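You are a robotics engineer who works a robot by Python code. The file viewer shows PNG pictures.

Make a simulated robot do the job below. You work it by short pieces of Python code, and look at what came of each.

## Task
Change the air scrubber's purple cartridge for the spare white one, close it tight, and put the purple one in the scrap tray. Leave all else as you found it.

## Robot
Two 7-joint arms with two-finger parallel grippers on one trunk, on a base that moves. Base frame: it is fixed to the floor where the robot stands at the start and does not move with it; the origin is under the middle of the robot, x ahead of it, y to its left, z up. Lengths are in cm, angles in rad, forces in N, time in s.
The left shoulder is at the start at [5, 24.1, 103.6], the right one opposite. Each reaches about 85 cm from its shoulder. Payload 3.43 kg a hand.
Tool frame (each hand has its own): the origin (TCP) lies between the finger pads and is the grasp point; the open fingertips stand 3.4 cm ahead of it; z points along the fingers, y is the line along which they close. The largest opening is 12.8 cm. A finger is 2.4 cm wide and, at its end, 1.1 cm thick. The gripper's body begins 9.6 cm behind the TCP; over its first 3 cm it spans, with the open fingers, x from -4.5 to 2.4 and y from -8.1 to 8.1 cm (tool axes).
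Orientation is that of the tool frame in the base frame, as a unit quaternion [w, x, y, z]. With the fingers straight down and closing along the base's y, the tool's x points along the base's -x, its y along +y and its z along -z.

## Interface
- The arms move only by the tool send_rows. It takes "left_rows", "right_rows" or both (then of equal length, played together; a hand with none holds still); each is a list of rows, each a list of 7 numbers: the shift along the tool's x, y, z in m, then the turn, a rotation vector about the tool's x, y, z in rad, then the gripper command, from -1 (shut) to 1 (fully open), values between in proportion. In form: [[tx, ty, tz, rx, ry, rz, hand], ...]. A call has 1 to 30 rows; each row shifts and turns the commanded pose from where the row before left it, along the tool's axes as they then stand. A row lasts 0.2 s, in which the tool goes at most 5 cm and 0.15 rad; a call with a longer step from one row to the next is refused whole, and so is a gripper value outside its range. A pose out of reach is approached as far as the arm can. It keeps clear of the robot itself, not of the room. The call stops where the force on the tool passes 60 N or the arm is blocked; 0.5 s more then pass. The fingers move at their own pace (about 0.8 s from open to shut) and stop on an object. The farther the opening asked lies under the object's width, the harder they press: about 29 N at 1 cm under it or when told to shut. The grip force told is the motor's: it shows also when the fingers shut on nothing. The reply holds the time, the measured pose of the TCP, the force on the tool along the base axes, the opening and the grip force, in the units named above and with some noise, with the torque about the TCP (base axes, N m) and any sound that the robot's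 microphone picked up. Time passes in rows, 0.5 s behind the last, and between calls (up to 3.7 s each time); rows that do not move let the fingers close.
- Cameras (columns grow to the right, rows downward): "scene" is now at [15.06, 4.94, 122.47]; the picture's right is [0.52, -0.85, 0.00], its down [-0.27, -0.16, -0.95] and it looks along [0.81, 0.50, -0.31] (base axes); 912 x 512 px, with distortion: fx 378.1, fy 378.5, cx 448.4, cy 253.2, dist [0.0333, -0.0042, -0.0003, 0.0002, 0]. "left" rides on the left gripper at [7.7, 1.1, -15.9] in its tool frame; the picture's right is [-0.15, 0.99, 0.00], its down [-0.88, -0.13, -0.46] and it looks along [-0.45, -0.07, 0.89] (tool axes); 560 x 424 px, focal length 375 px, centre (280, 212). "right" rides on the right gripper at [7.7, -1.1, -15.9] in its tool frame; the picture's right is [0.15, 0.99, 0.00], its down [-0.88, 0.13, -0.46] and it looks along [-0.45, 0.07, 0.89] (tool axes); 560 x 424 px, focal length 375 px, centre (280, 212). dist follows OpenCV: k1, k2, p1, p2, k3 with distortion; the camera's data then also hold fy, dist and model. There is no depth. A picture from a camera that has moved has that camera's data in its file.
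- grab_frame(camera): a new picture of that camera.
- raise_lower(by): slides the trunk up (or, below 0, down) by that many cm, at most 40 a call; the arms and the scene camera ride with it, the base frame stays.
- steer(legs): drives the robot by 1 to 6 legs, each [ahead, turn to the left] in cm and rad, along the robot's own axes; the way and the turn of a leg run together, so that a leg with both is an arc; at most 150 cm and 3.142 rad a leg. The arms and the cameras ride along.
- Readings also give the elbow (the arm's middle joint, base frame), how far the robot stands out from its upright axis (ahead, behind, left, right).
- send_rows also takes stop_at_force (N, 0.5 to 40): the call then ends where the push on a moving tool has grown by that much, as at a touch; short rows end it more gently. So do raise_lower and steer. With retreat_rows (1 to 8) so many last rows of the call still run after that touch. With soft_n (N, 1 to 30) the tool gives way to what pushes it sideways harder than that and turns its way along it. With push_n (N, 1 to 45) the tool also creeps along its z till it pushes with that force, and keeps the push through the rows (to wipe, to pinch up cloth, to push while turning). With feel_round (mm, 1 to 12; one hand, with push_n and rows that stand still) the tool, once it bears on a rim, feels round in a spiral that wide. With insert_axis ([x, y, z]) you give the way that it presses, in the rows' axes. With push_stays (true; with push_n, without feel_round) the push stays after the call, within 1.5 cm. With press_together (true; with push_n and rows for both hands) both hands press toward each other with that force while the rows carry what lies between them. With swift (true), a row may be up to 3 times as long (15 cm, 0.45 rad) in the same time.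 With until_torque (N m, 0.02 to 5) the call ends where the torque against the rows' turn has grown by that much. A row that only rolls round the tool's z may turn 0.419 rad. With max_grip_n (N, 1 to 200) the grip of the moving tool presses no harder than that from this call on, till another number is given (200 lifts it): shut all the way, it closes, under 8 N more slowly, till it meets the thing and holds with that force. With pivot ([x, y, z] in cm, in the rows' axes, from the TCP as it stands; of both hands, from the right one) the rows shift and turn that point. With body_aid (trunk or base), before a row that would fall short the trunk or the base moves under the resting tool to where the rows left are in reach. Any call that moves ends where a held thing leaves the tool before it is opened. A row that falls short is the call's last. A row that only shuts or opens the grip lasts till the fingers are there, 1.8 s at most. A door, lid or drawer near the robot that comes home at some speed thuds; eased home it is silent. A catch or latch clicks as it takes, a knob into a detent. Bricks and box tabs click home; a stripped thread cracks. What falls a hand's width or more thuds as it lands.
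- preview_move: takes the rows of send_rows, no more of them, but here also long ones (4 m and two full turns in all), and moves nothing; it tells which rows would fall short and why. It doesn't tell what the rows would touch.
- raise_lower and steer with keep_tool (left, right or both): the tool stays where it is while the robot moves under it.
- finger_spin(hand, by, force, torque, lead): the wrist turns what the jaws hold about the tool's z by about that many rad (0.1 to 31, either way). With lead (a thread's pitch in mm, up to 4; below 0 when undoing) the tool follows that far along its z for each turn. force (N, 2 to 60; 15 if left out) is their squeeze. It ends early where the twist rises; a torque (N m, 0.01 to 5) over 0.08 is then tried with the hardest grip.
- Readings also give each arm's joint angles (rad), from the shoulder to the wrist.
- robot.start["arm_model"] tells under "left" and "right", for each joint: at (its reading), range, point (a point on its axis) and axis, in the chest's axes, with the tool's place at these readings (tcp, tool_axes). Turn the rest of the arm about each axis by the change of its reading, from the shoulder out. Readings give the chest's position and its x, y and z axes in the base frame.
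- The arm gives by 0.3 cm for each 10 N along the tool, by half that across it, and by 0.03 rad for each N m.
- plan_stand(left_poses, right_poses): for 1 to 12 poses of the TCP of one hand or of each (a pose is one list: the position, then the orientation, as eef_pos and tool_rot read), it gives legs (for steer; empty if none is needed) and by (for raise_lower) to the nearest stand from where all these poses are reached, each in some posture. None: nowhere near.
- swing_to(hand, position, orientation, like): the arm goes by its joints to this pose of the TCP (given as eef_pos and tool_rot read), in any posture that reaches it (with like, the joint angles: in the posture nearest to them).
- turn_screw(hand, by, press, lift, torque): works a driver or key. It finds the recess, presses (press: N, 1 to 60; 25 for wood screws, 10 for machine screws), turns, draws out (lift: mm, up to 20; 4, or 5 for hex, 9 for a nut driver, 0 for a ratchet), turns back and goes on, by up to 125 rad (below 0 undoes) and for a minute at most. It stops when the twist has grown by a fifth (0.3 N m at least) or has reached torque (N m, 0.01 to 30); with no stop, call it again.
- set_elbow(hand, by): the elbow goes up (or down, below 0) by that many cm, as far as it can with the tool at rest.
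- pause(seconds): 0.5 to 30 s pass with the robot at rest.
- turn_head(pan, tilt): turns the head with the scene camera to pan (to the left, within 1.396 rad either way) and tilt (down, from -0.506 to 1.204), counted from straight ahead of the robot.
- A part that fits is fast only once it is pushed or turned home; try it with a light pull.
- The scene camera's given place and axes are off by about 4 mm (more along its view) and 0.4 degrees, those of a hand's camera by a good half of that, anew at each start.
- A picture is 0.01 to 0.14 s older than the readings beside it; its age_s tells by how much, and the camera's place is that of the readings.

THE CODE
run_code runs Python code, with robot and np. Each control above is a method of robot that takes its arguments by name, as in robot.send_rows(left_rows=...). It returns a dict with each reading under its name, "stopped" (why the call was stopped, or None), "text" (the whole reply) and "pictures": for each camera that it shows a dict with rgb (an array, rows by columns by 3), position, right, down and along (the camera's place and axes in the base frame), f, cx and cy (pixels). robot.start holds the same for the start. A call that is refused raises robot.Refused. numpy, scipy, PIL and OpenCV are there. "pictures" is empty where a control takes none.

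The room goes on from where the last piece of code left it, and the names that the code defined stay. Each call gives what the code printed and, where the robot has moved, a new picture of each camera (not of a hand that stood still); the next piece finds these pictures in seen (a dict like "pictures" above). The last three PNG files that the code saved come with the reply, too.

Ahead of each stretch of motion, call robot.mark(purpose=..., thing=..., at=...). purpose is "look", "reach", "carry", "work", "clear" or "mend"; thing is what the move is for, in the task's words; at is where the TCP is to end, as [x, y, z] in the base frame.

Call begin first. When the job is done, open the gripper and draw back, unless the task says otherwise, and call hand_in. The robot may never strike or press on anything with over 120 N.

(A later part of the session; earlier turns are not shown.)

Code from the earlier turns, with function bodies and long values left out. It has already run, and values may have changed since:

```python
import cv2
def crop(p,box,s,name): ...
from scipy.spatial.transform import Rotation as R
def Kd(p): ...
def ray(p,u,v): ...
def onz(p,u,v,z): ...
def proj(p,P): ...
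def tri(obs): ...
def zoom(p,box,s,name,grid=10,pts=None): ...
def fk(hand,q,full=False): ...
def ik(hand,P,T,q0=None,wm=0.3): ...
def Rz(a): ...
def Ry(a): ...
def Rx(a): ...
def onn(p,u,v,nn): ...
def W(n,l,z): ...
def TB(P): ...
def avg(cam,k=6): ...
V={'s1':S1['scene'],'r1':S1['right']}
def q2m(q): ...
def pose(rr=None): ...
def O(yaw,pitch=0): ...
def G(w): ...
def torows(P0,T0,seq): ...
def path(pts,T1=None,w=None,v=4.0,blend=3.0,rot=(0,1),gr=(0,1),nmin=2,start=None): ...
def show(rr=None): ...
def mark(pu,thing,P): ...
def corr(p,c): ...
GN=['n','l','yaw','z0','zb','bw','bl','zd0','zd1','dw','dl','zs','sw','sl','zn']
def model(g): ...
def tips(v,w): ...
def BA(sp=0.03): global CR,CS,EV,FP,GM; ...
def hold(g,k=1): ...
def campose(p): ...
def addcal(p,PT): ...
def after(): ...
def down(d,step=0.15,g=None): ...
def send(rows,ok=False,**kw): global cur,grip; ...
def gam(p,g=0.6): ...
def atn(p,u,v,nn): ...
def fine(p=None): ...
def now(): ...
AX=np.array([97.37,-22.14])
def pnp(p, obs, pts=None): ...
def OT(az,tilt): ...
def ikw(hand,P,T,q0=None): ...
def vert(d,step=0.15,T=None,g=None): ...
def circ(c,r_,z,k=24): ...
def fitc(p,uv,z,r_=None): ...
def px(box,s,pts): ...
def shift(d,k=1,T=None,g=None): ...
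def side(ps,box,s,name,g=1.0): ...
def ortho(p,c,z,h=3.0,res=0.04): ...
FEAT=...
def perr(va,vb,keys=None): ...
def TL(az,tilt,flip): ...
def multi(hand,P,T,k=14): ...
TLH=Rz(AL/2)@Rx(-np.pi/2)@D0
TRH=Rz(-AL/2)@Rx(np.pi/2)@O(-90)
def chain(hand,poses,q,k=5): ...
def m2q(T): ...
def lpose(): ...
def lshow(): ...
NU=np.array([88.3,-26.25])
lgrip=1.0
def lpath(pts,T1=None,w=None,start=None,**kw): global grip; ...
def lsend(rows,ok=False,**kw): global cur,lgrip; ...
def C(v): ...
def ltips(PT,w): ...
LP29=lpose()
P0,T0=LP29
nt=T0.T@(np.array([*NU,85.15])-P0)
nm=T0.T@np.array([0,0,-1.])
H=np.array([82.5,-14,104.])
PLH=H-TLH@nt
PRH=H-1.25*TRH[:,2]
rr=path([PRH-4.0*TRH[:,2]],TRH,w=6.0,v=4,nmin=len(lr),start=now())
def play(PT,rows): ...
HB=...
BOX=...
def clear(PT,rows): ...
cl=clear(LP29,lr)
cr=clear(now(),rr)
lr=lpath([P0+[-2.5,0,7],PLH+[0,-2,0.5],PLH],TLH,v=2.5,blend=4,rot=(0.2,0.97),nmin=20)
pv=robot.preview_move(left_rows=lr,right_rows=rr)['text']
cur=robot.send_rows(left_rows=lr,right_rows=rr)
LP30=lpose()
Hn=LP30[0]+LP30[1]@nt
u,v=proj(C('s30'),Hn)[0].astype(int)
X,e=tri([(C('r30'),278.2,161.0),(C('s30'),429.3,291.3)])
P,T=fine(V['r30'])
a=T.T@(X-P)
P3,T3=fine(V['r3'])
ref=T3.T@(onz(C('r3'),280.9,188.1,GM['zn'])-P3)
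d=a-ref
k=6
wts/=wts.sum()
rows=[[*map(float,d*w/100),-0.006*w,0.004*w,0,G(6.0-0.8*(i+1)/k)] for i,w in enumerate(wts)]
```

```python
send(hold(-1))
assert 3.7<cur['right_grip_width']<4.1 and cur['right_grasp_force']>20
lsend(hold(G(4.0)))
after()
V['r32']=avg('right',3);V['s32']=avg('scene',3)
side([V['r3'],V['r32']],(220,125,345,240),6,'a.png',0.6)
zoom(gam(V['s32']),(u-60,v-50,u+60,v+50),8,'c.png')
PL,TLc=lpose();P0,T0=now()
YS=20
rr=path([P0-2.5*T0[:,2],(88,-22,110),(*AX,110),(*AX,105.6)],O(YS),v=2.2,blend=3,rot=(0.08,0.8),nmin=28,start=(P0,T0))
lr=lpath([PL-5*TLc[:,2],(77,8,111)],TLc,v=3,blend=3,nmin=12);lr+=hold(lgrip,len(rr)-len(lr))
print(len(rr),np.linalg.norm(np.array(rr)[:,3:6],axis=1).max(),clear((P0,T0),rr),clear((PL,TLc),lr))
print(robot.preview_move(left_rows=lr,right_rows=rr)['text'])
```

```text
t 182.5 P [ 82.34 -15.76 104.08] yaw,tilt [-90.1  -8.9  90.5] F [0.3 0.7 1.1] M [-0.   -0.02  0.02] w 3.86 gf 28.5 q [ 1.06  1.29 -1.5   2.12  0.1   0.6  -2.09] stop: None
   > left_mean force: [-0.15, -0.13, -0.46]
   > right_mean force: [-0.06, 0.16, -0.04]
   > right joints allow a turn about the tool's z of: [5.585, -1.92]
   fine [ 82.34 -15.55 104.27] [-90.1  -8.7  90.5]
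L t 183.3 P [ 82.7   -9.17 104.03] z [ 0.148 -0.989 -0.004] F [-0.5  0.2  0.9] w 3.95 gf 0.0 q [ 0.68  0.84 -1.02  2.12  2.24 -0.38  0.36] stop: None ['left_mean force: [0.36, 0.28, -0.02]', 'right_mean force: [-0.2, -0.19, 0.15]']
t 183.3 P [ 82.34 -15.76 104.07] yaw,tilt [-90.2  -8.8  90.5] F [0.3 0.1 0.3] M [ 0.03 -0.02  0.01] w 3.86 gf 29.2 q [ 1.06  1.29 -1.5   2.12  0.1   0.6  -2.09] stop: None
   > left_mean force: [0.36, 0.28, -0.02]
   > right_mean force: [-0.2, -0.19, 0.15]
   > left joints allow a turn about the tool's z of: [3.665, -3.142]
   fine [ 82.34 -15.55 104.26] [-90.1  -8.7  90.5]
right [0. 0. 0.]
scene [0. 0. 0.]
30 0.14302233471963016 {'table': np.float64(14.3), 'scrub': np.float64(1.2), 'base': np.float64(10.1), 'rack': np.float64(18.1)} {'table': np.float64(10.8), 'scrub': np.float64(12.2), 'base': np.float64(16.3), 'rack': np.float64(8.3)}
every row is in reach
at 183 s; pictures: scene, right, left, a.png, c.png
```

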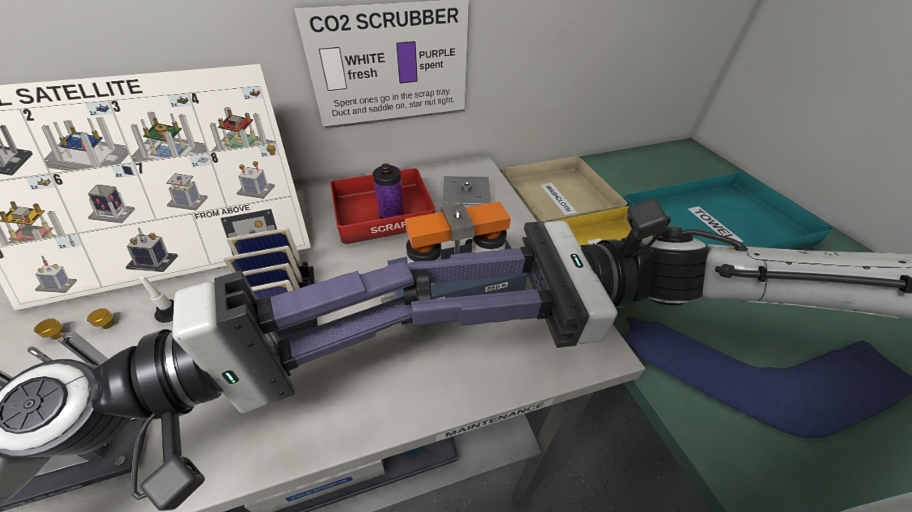

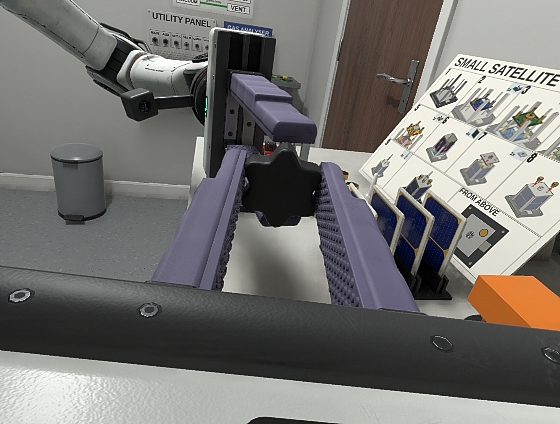

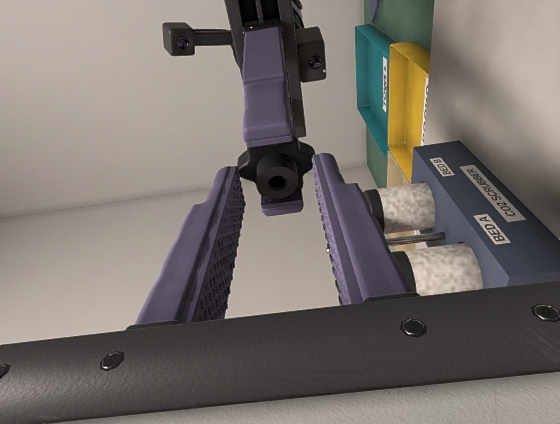

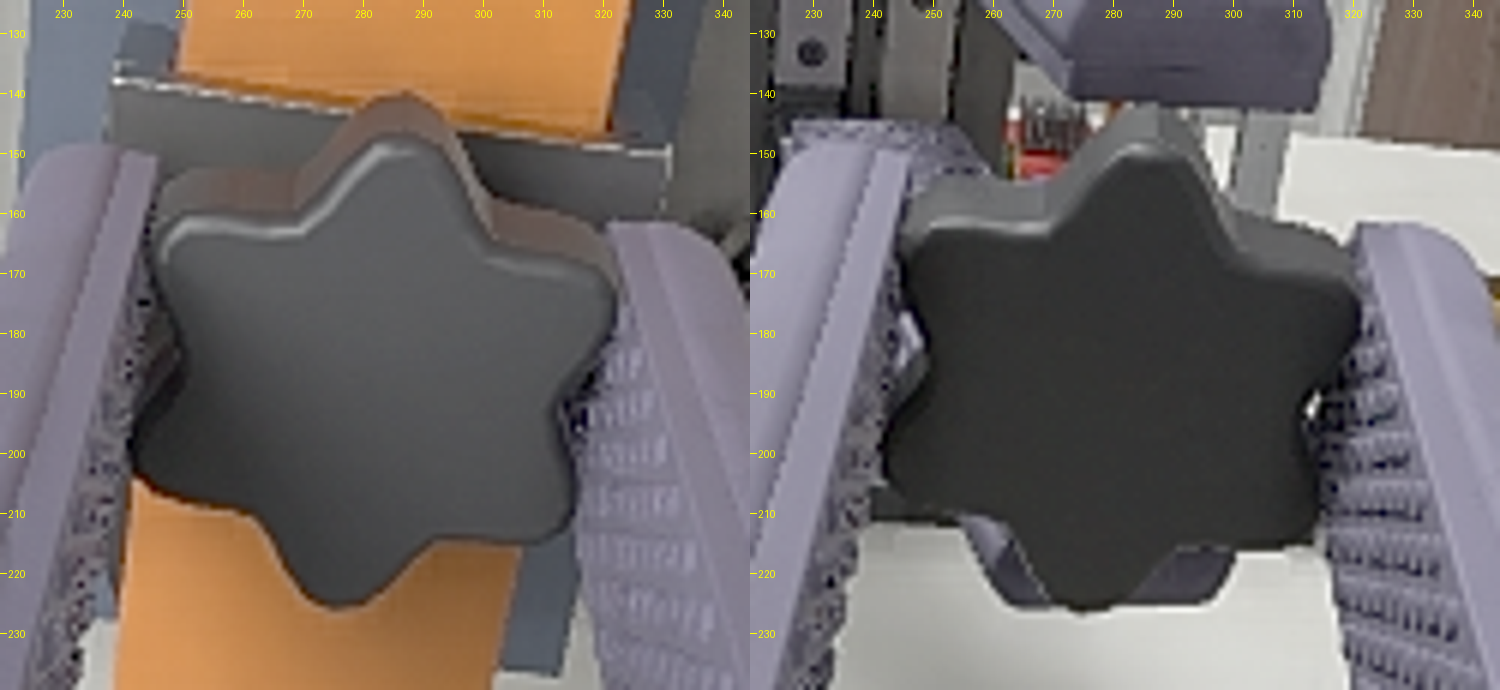

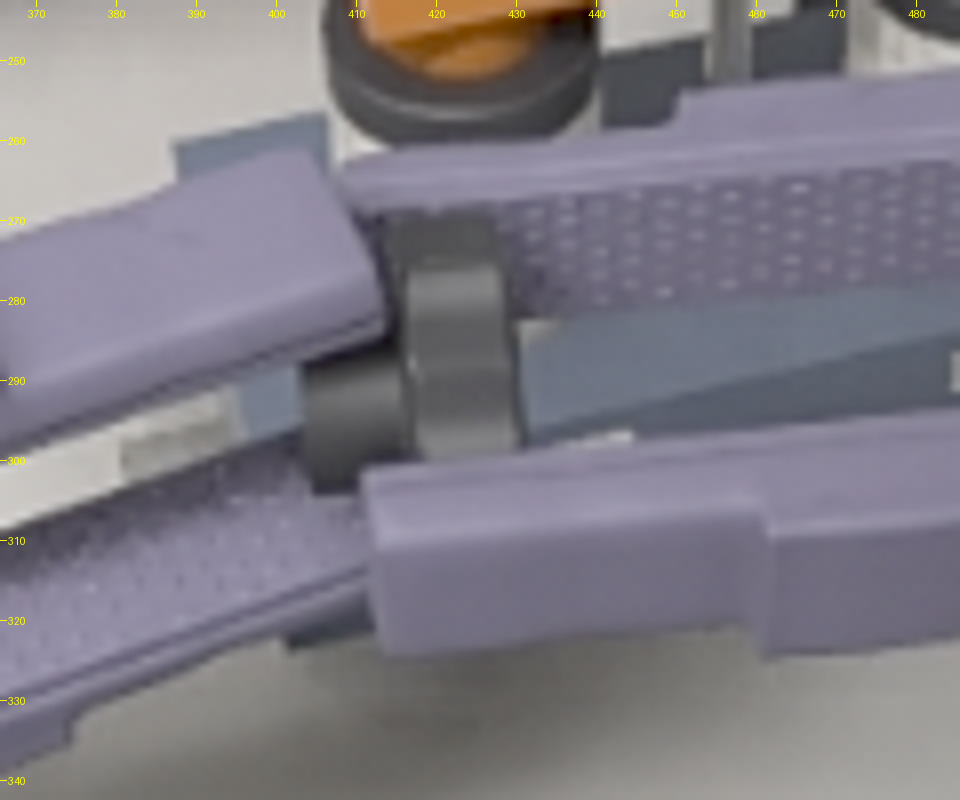

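```python
mark('carry','star nut',(*AX,104.8))
cur=robot.send_rows(left_rows=lr,right_rows=rr);after();lshow()
V['r33']=avg('right',3);V['s33']=avg('scene',3)
FEAT.update({'bFR':((93.2,-31.8),90.3,1.8),'bFL':((93.2,-12.5),90.3,1.8),'dFR':((95.6,-28.9),99.98,1.2),'dFL':((95.6,-15.4),99.98,1.2)})
for v in ('r4','r5','r33'):
    d=perr('r4',v,['bFR','bFL','dFR','dFL']);print(v,(fine(V[v])[0]-[*d,0]).round(2))
side([V['r5'],V['r33']],(140,0,420,250),3,'a.png',0.7)
side([V['s5'],V['s33']],(420,170,500,250),9,'b.png',0.6)
```

```text
t 189.7 P [ 97.58 -22.24 105.61] yaw,tilt [20.  -0.1 -0.1] F [0.6 0.6 0.4] M [ 0.01  0.01 -0.02] w 3.86 gf 28.8 q [ 1.85  0.5  -1.64  1.36 -1.35  1.68 -2.62] stop: None
   > left joints allow a turn about the tool's z of: [4.014, -2.967]
   > right joints allow a turn about the tool's z of: [5.934, -0.349]
   fine [ 97.29 -22.14 105.63] [19.9 -0.1 -0.2]
L t 189.7 P [ 77.09   8.17 111.08] z [ 0.148 -0.989 -0.004] F [0.2 0.8 0.3] w 3.95 gf 0.1 q [-0.24  1.18  0.19  2.28  2.63 -0.86  0.25] stop: None []
right [0. 0. 0.]
scene [0. 0. 0.]
   r4 r4 bFR [0. 0.] 1.0
   r4 r4 bFL [0. 0.] 1.0
   r4 r4 dFR [0. 0.] 1.0
   r4 r4 dFL [0. 0.] 1.0
r4 [ 97.41 -22.16 104.6 ]
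   r4 r5 bFR [0.6 0.6] 0.28
   r4 r5 bFL [0.12 0.  ] 0.99
   r4 r5 dFR [0.08 0.04] 0.83
   r4 r5 dFL [ 0.08 -0.04] 0.86
r5 [ 97.2  -22.08 105.25]
   r4 r33 bFR [0.6 0.6] 0.3
   r4 r33 bFL [0.   0.12] 0.98
   r4 r33 dFR [-0.04  0.12] 0.82
   r4 r33 dFL [0.   0.12] 0.87
r33 [ 97.29 -22.26 105.63]
at 190 s; pictures: scene, right, left, a.png, b.png
```

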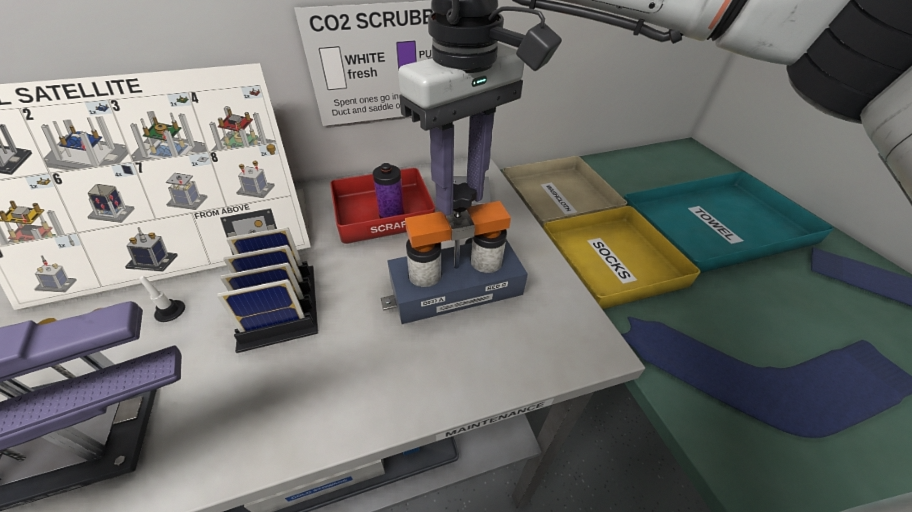

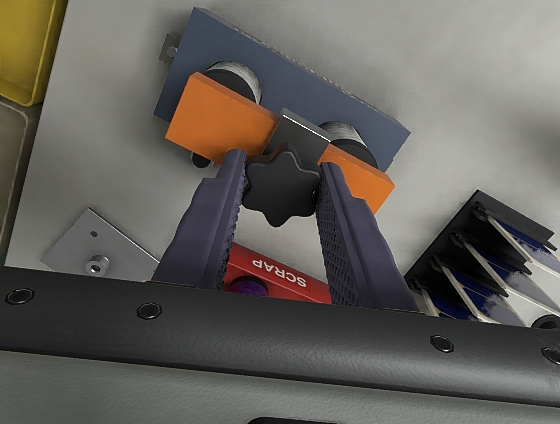

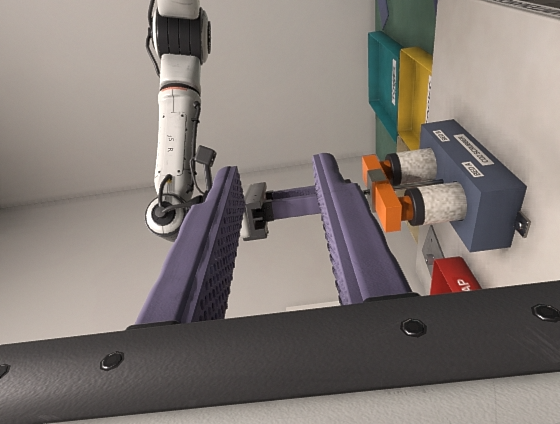

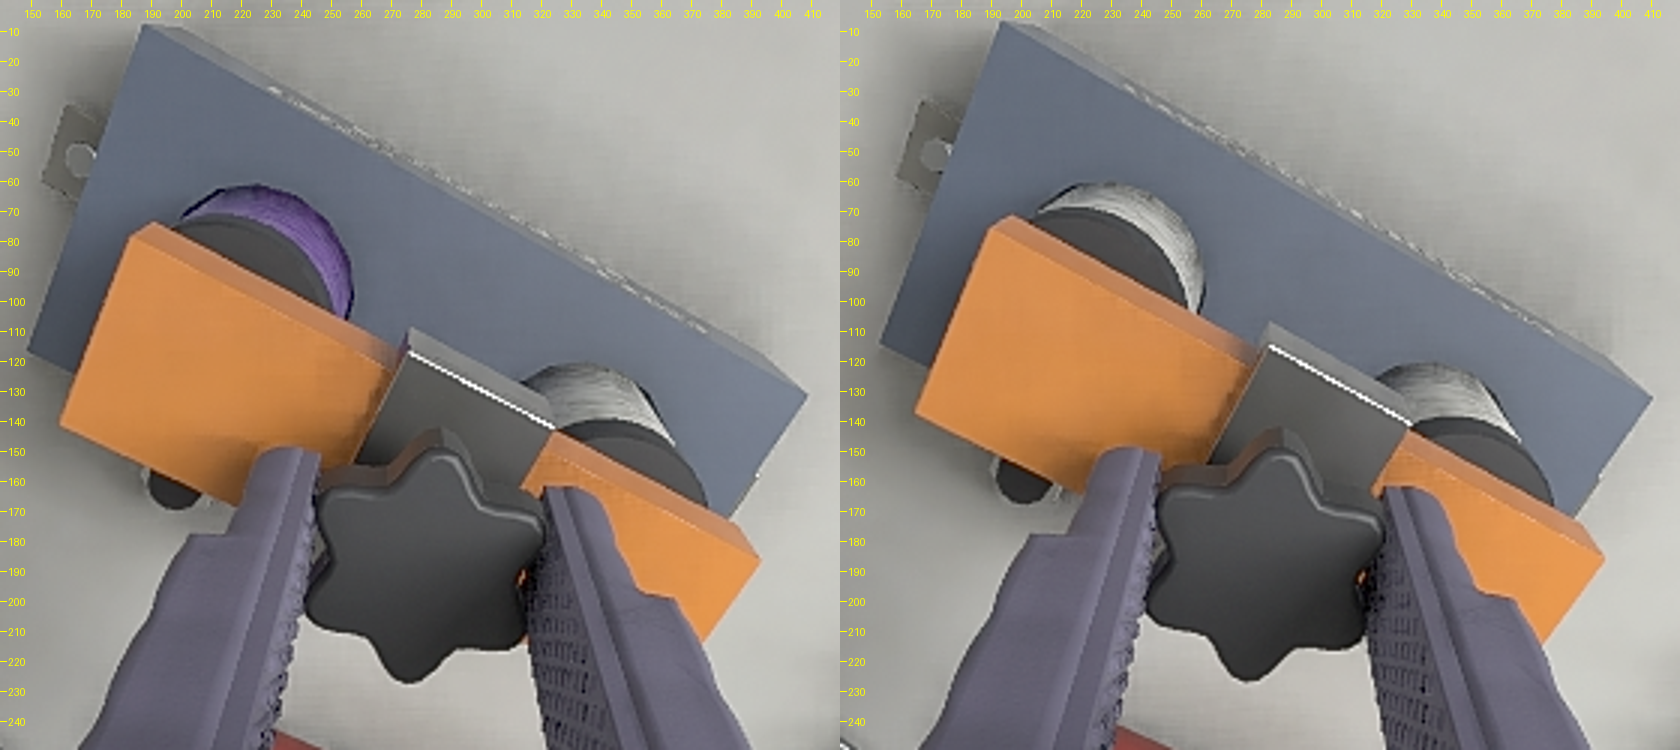

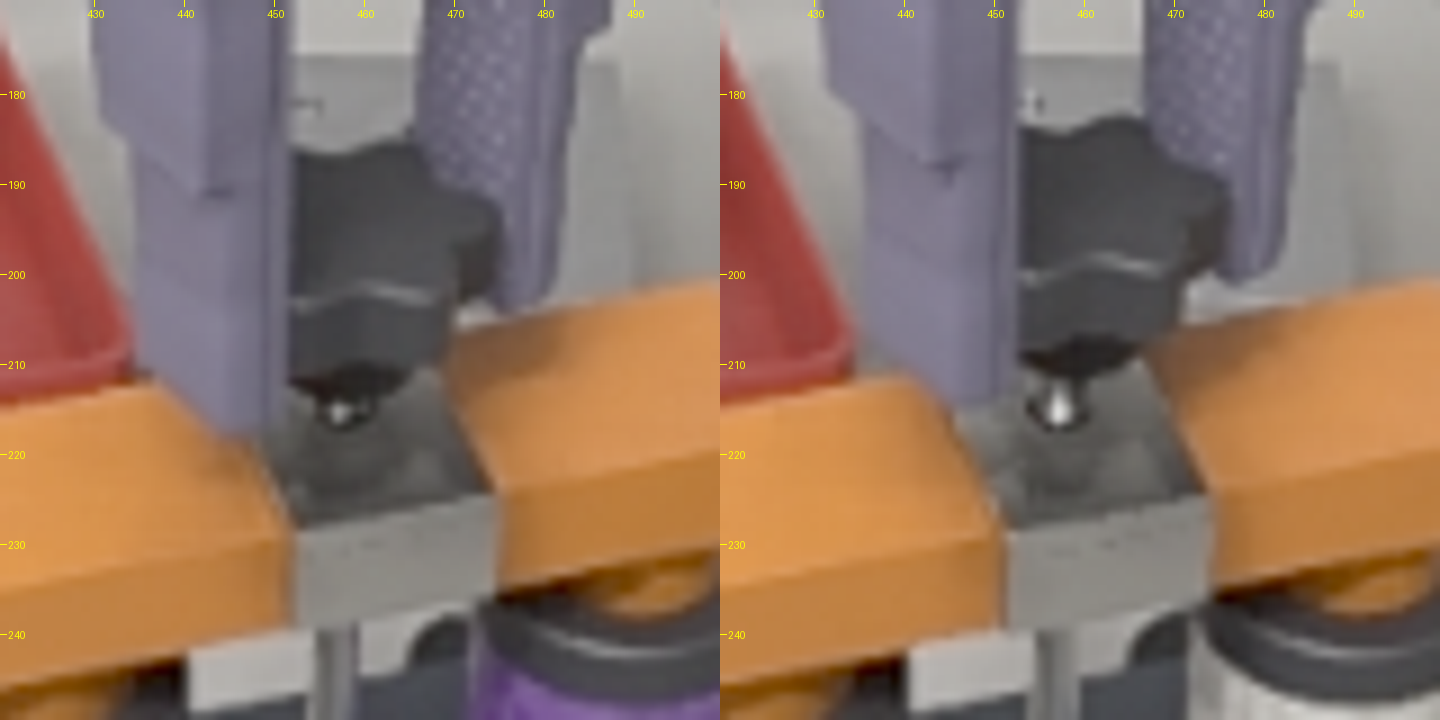

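```python
rows=shift([0.09,0.14,-0.2],2)+vert(-1.4,0.1)
send(rows,ok=True,stop_at_force=4)
V['r34']=avg('right',3);V['s34']=avg('scene',3)
FEAT['tab']=((97.4,-33.0),85.7,1.6)
d=perr('r4','r34',['bFL','dFL']);print((fine(V['r34'])[0]-[*d,0]).round(2))
side([V['r5'],V['r34']],(140,0,420,250),3,'a.png',0.7)
side([V['s4'],V['s34']],(420,170,500,250),9,'b.png',0.6)
```

```text
t 192.1 P [ 97.47 -22.03 104.82] yaw,tilt [20.   0.  -0.2] F [-2.6  0.   0. ] M [0.01 0.04 0.  ] w 3.86 gf 29.0 q [ 1.84  0.5  -1.65  1.37 -1.35  1.67 -2.61] stop: stopped in row 9 (right hand): the force on the tool changed by as much as was asked; the commanded pose now lies on the row's line, as far along as the tool got
   > right joints allow a turn about the tool's z of: [5.934, -0.349]
   > stopped in row 9 (right hand): the force on the tool changed by as much as was asked; the commanded pose now lies on the row's line, as far along as the tool got
   fine [ 97.33 -22.14 104.85] [19.9  0.  -0.1]
right [0. 0. 0.]
scene [0. 0. 0.]
   r4 r34 bFL [ 0.08 -0.04] 0.98
   r4 r34 dFL [ 0.08 -0.04] 0.86
[ 97.25 -22.1  104.85]
at 192 s; pictures: scene, right, a.png, b.png
```

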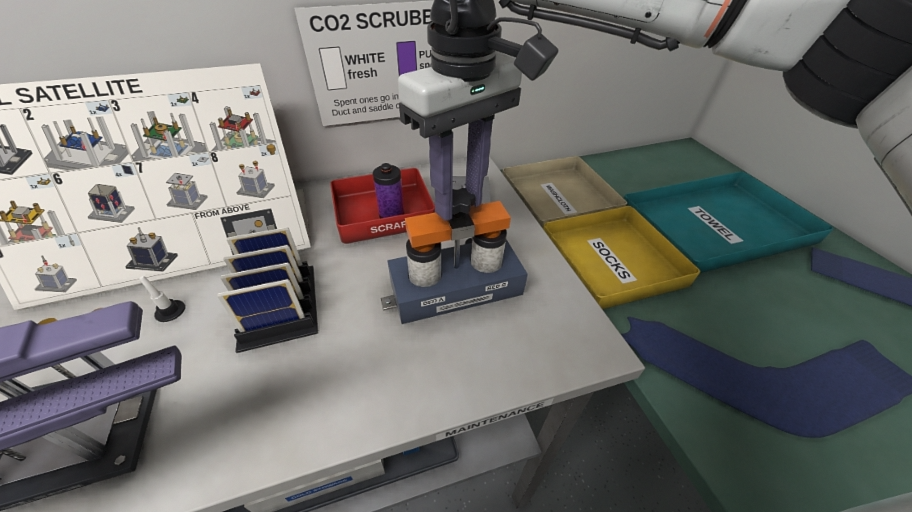

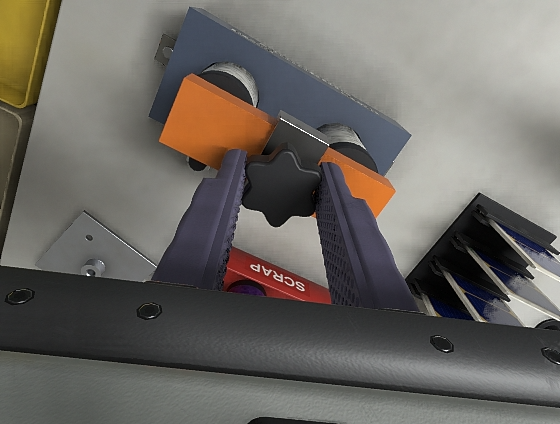

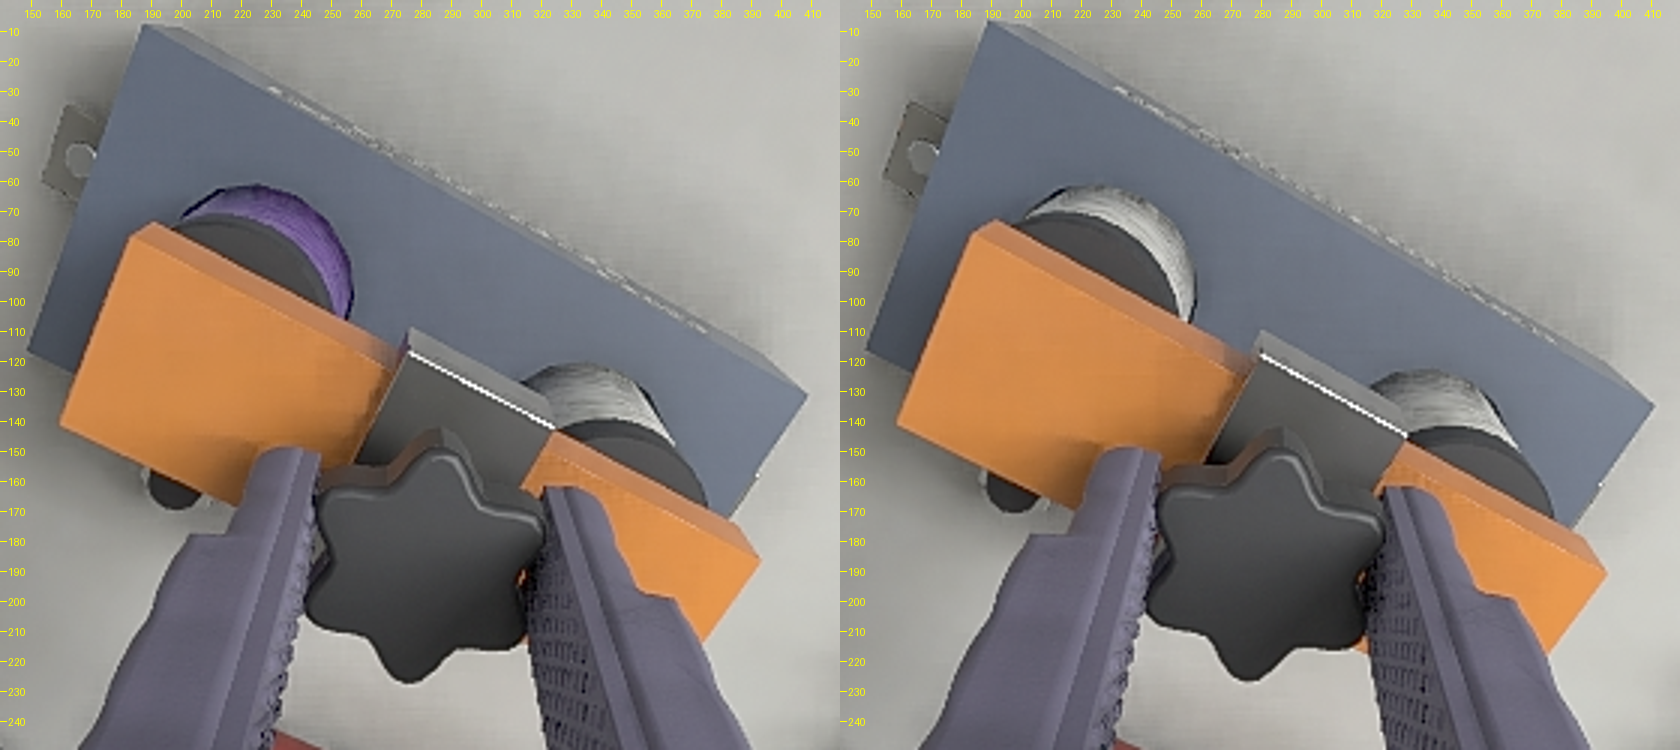

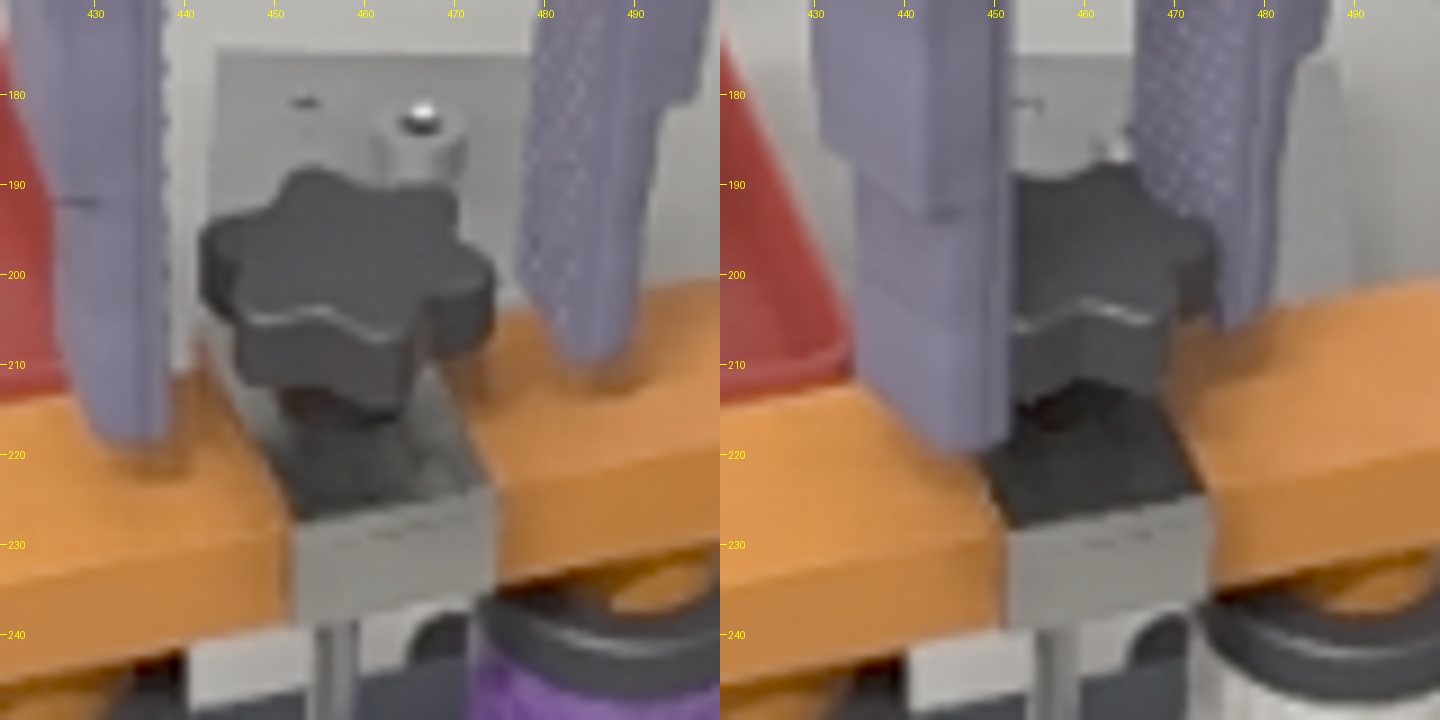

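```python
mark('work','star nut',(*AX,104.05))
s0_=shift([-0.06,0,0],1)[0]
rows=[[*s0_[:3],0,0,0.1,-1]]+[[0,0,0,0,0,0.2,-1]]+[[0,0,0,0,0,0.3,-1]]*16+[[0,0,0,0,0,0.14,-1]]
print(robot.preview_move(right_rows=rows)['text'])
send(rows,ok=True,push_n=5,until_torque=0.3)
V['r35']=avg('right',3);V['s35']=avg('scene',3)
side([V['r34'],V['r35']],(220,125,345,240),6,'a.png',0.6)
side([V['s34'],V['s35']],(420,170,500,250),9,'b.png',0.6)
```

```text
every row is in reach
t 196.2 P [ 97.35 -22.2  104.72] yaw,tilt [79.8  0.1 -0.2] F [-0.9 -3.1  3.9] M [-0.09  0.06  0.  ] w 3.86 gf 29.4 q [ 2.01  0.47 -1.93  1.37 -1.16  1.51  2.58] stop: None
   > right joints allow a turn about the tool's z of: [0.698, -5.585]
   fine [ 97.23 -22.14 104.57] [79.7 -0.1 -0.2]
right [0. 0. 0.]
scene [0. 0. 0.]
at 196 s; pictures: scene, right, a.png, b.png
```

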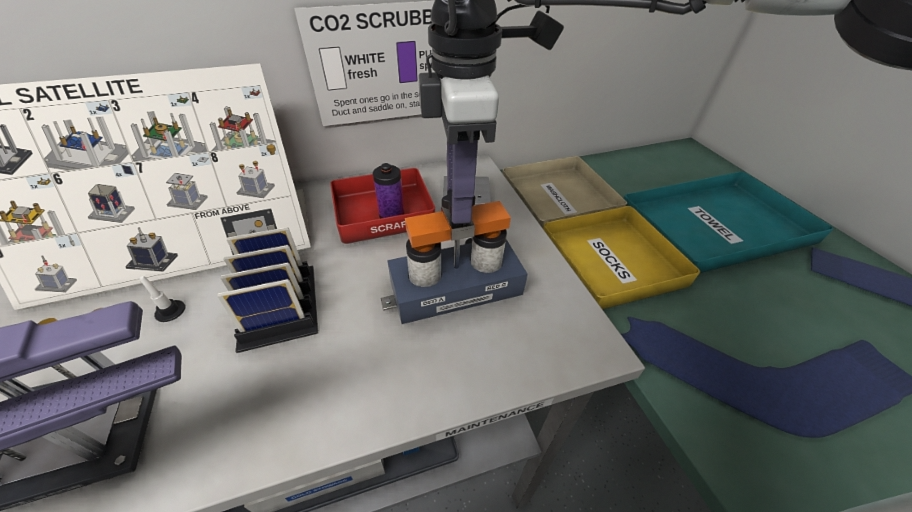

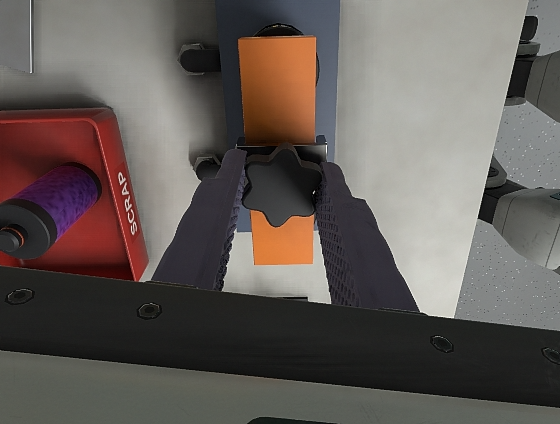

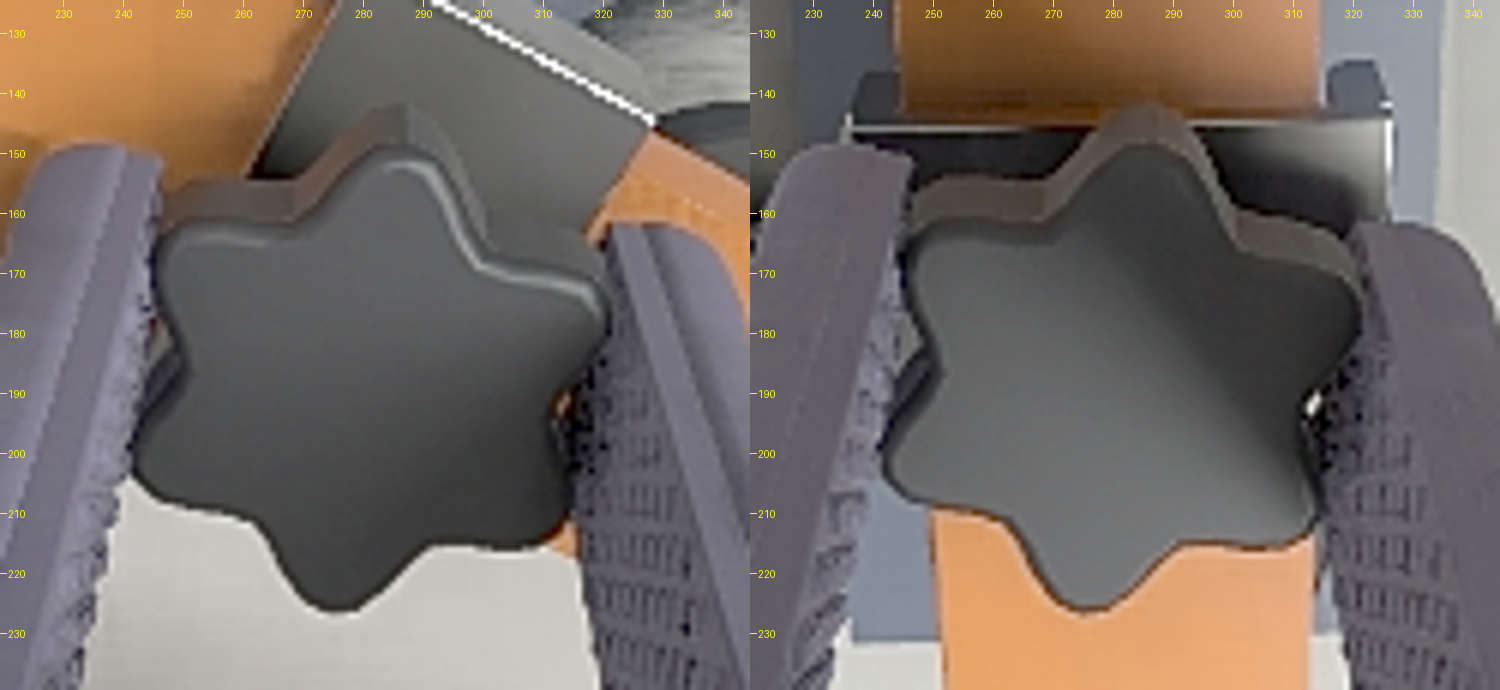

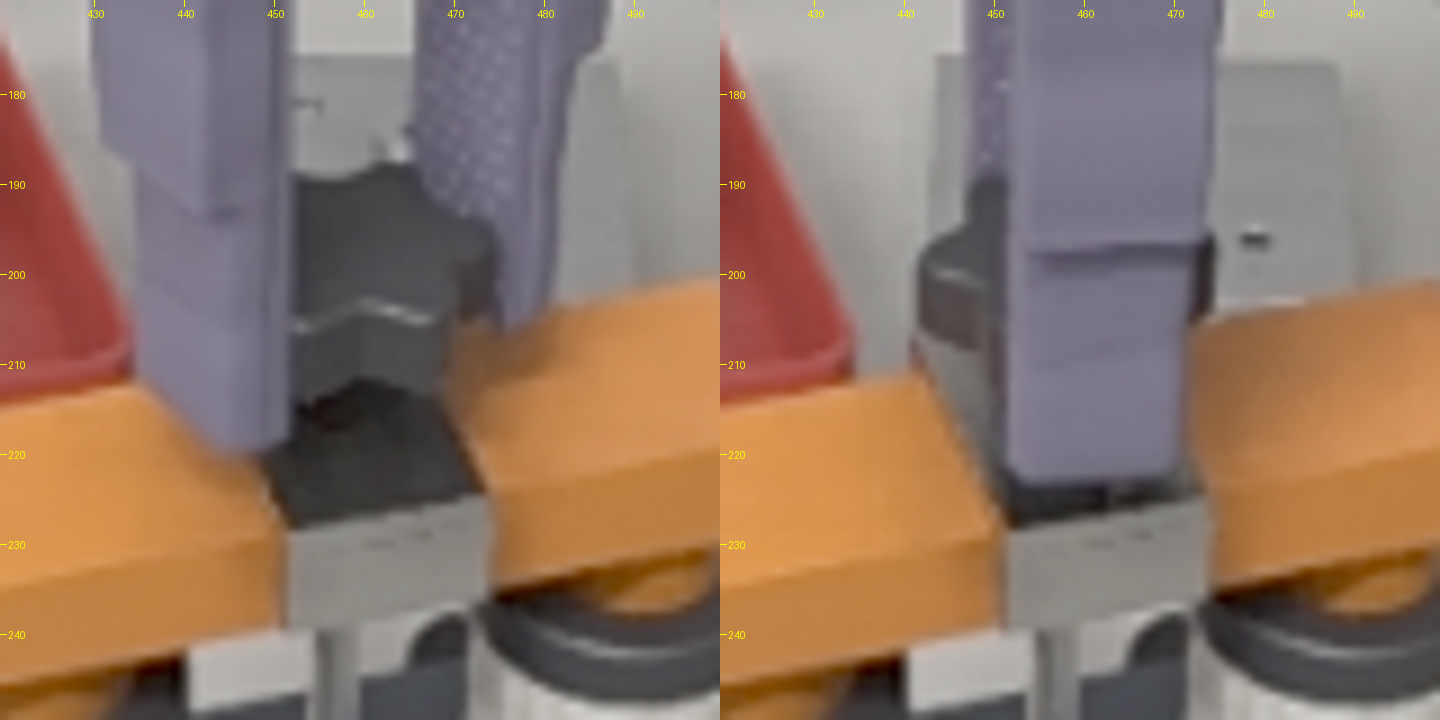

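```python
send(vert(0.36,0.12)+hold(-1,2),ok=True,stop_at_force=14)
```

```text
t 197.4 P [ 97.36 -22.2  104.72] yaw,tilt [79.8  0.1 -0. ] F [-2.7  0.5 -3.6] M [ 0.05 -0.03  0.01] w 3.86 gf 28.9 q [ 2.01  0.47 -1.93  1.37 -1.16  1.51  2.58] stop: None
   > left_mean force: [-0.27, 0.22, -0.21]
   > right_mean force: [-2.59, -0.23, -3.41]
   > right joints allow a turn about the tool's z of: [0.698, -5.585]
   fine [ 97.24 -22.14 104.57] [79.7 -0.  -0.2]
at 197 s; pictures: scene
```

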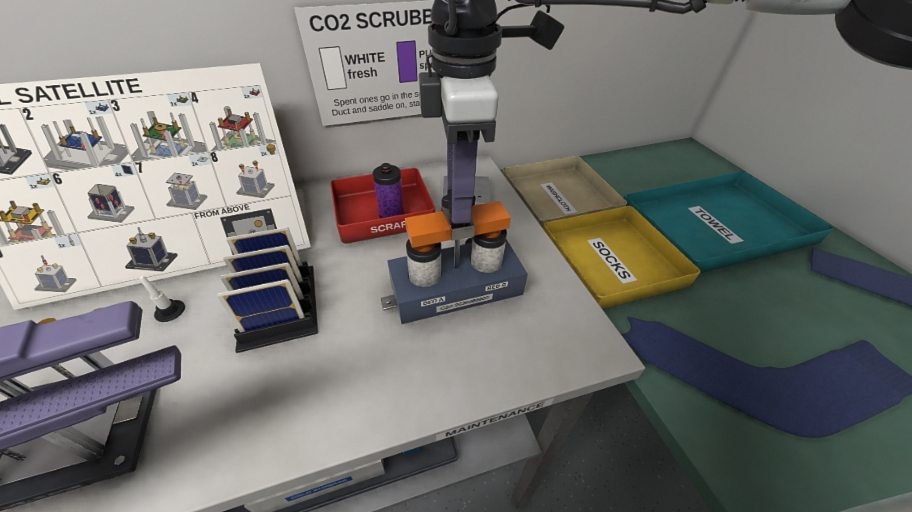

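```python
cur=robot.finger_spin(hand='right',by=31,force=20,torque=0.5,lead=1.5)
after()
V['s36']=avg('scene',4);V['r36']=avg('right',3)
side([V['r3'],V['r36']],(220,125,345,240),6,'a.png',0.6)
side([V['s1'],V['s36']],(420,170,500,250),9,'b.png',0.6)
```

```text
t 253.4 P [ 97.49 -22.1  104.44] yaw,tilt [-151.7   -0.2   -0.3] F [ 0.2  0.3 -0.1] M [ 0.01  0.   -0.01] w 6.0 gf 0.0 q [ 1.65  0.49 -1.36  1.37 -1.56  1.83  0.41] stop: the twist at the wrist rose to the torque asked for
   > left_mean force: [0.24, -0.23, -0.11]
   > right_mean force: [0.11, -0.12, -0.24]
   > fingers rolled: 20.351
   > strokes: 9
   fine [ 97.46 -22.12 104.58] [-1.517e+02 -1.000e-01 -2.000e-01]
scene [0. 0. 0.]
right [0. 0. 0.]
at 253 s; pictures: scene, right, a.png, b.png
```

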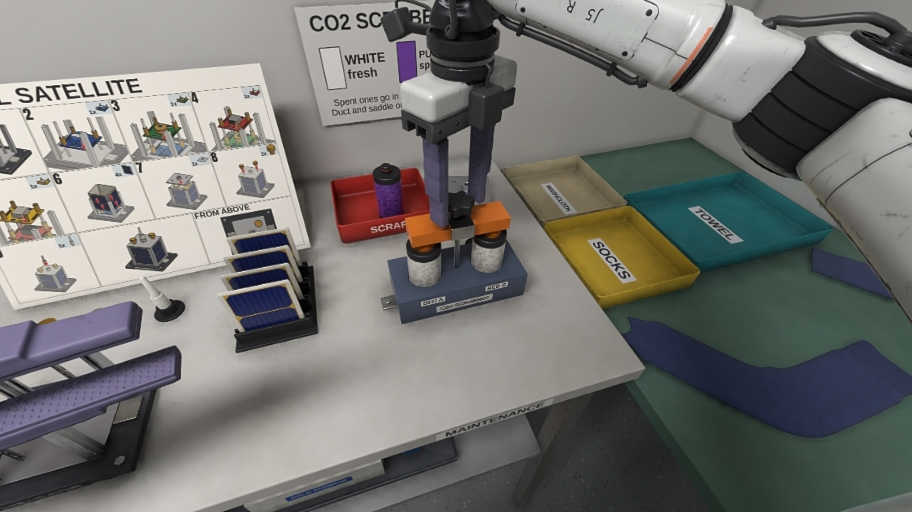

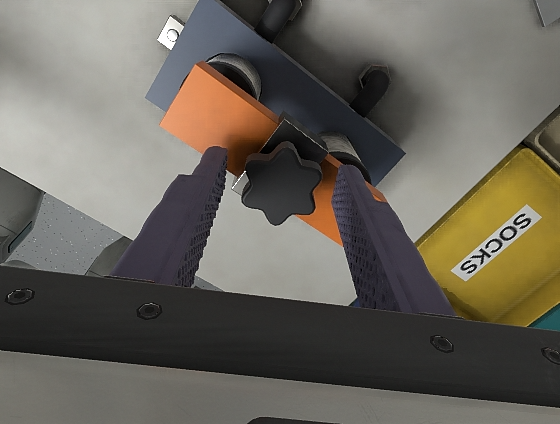

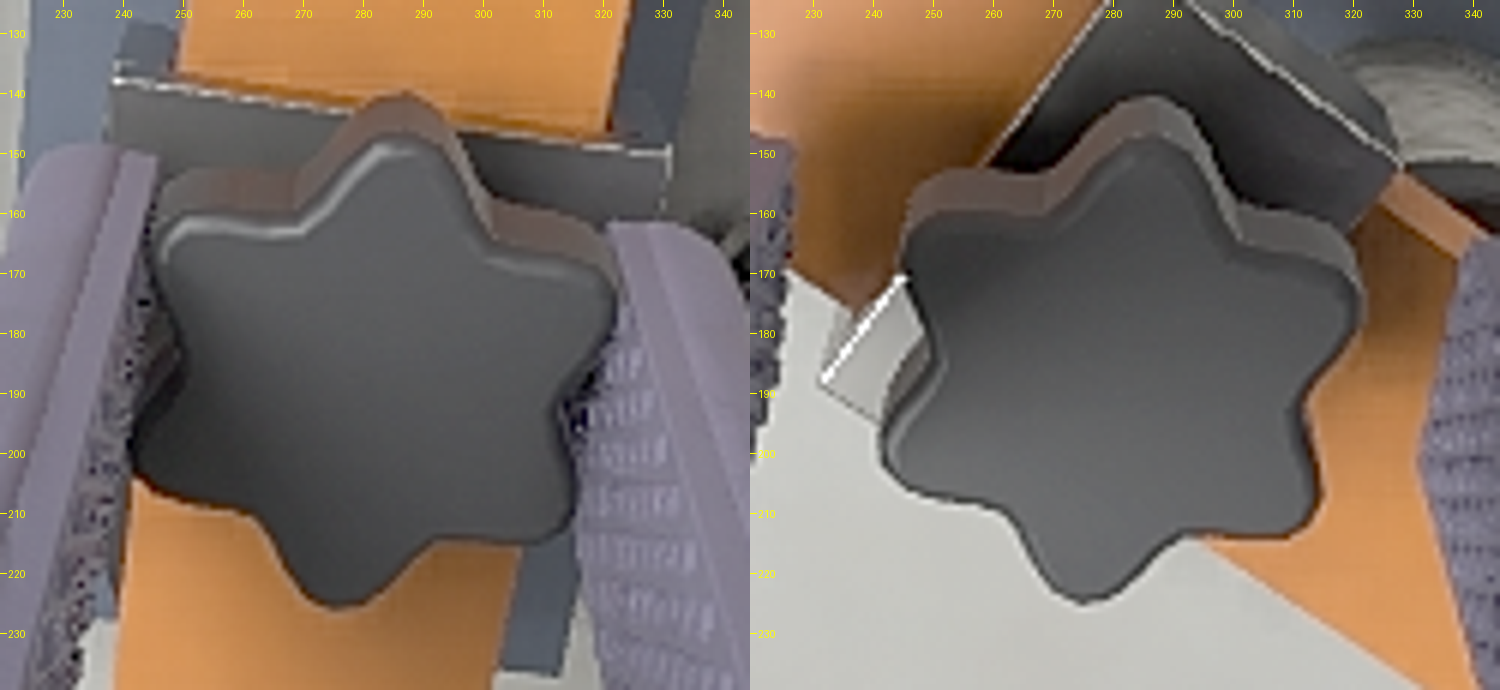

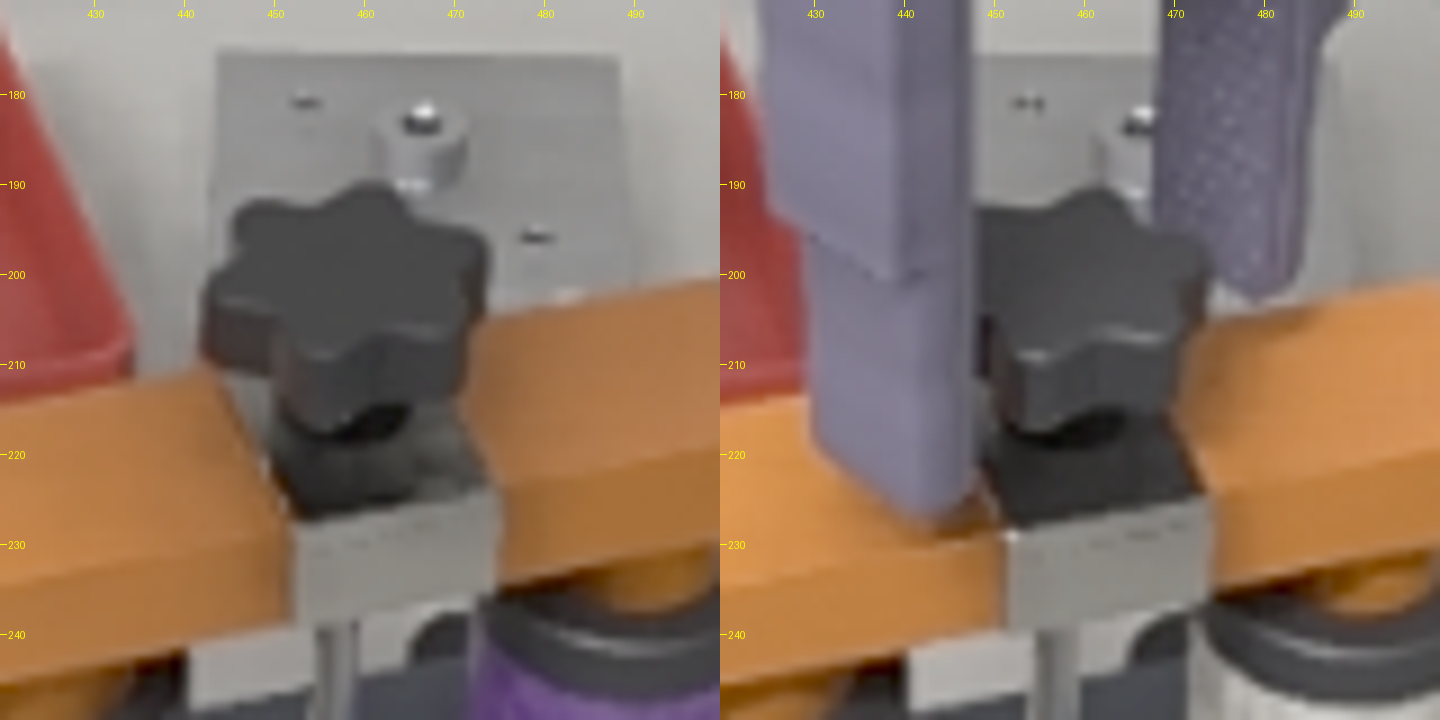

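```python
m=model([GM[k] for k in GN])
zoom(gam(V['r36'],0.8),(135,40,415,260),5,'a.png',pts=proj(C('r36'),list(m.values())))
def ecc(pa,pb,box,mode=cv2.MOTION_TRANSLATION,mask=None):
    A=cv2.cvtColor(gam(pa)['rgb'],cv2.COLOR_RGB2GRAY).astype(np.float32);B=cv2.cvtColor(gam(pb)['rgb'],cv2.COLOR_RGB2GRAY).astype(np.float32)
    t=A[box[1]:box[3],box[0]:box[2]];Wm=np.array([[1,0,box[0]],[0,1,box[1]]],np.float32)
    cc,Wm=cv2.findTransformECC(t,B,Wm,mode,(3,200,1e-6),None,1);return (Wm[:,2]-box[:2]).round(2),round(cc,3)
print('nut',ecc(V['s1'],V['s36'],(449,187,467,213)),'saddle',ecc(V['s1'],V['s36'],(453,221,473,237)),'duct R',ecc(V['s1'],V['s36'],(490,196,515,230)),'base',ecc(V['s1'],V['s36'],(395,280,480,325)))
print(TB(V['s1']['position']),TB(V['s36']['position']))
print(tri([(C('r36'),280.8,187.2),(C('s36'),458,200)]),tri([(C('r3'),280.9,188.1),(C('s1'),458,199.5)]))
```

```text
nut (array([0.17, 0.46]), 0.952) saddle (array([0.21, 0.45]), 0.982) duct R (array([-3.42, 12.43]), 0.681) base (array([0.19, 0.28]), 0.98)
[ 59.26467036  -9.05508407 132.35      ] [ 59.25949245  -9.06363915 132.42      ]
(array([ 97.37442229, -22.1437453 , 102.88368977]), [array([0.5, 0.5]), array([-0.3,  0.1])]) (array([ 97.29323243, -22.10028462, 102.96075005]), [array([-0.1,  0.7]), array([-0.3,  0.1])])
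at 253 s; pictures: a.png
```

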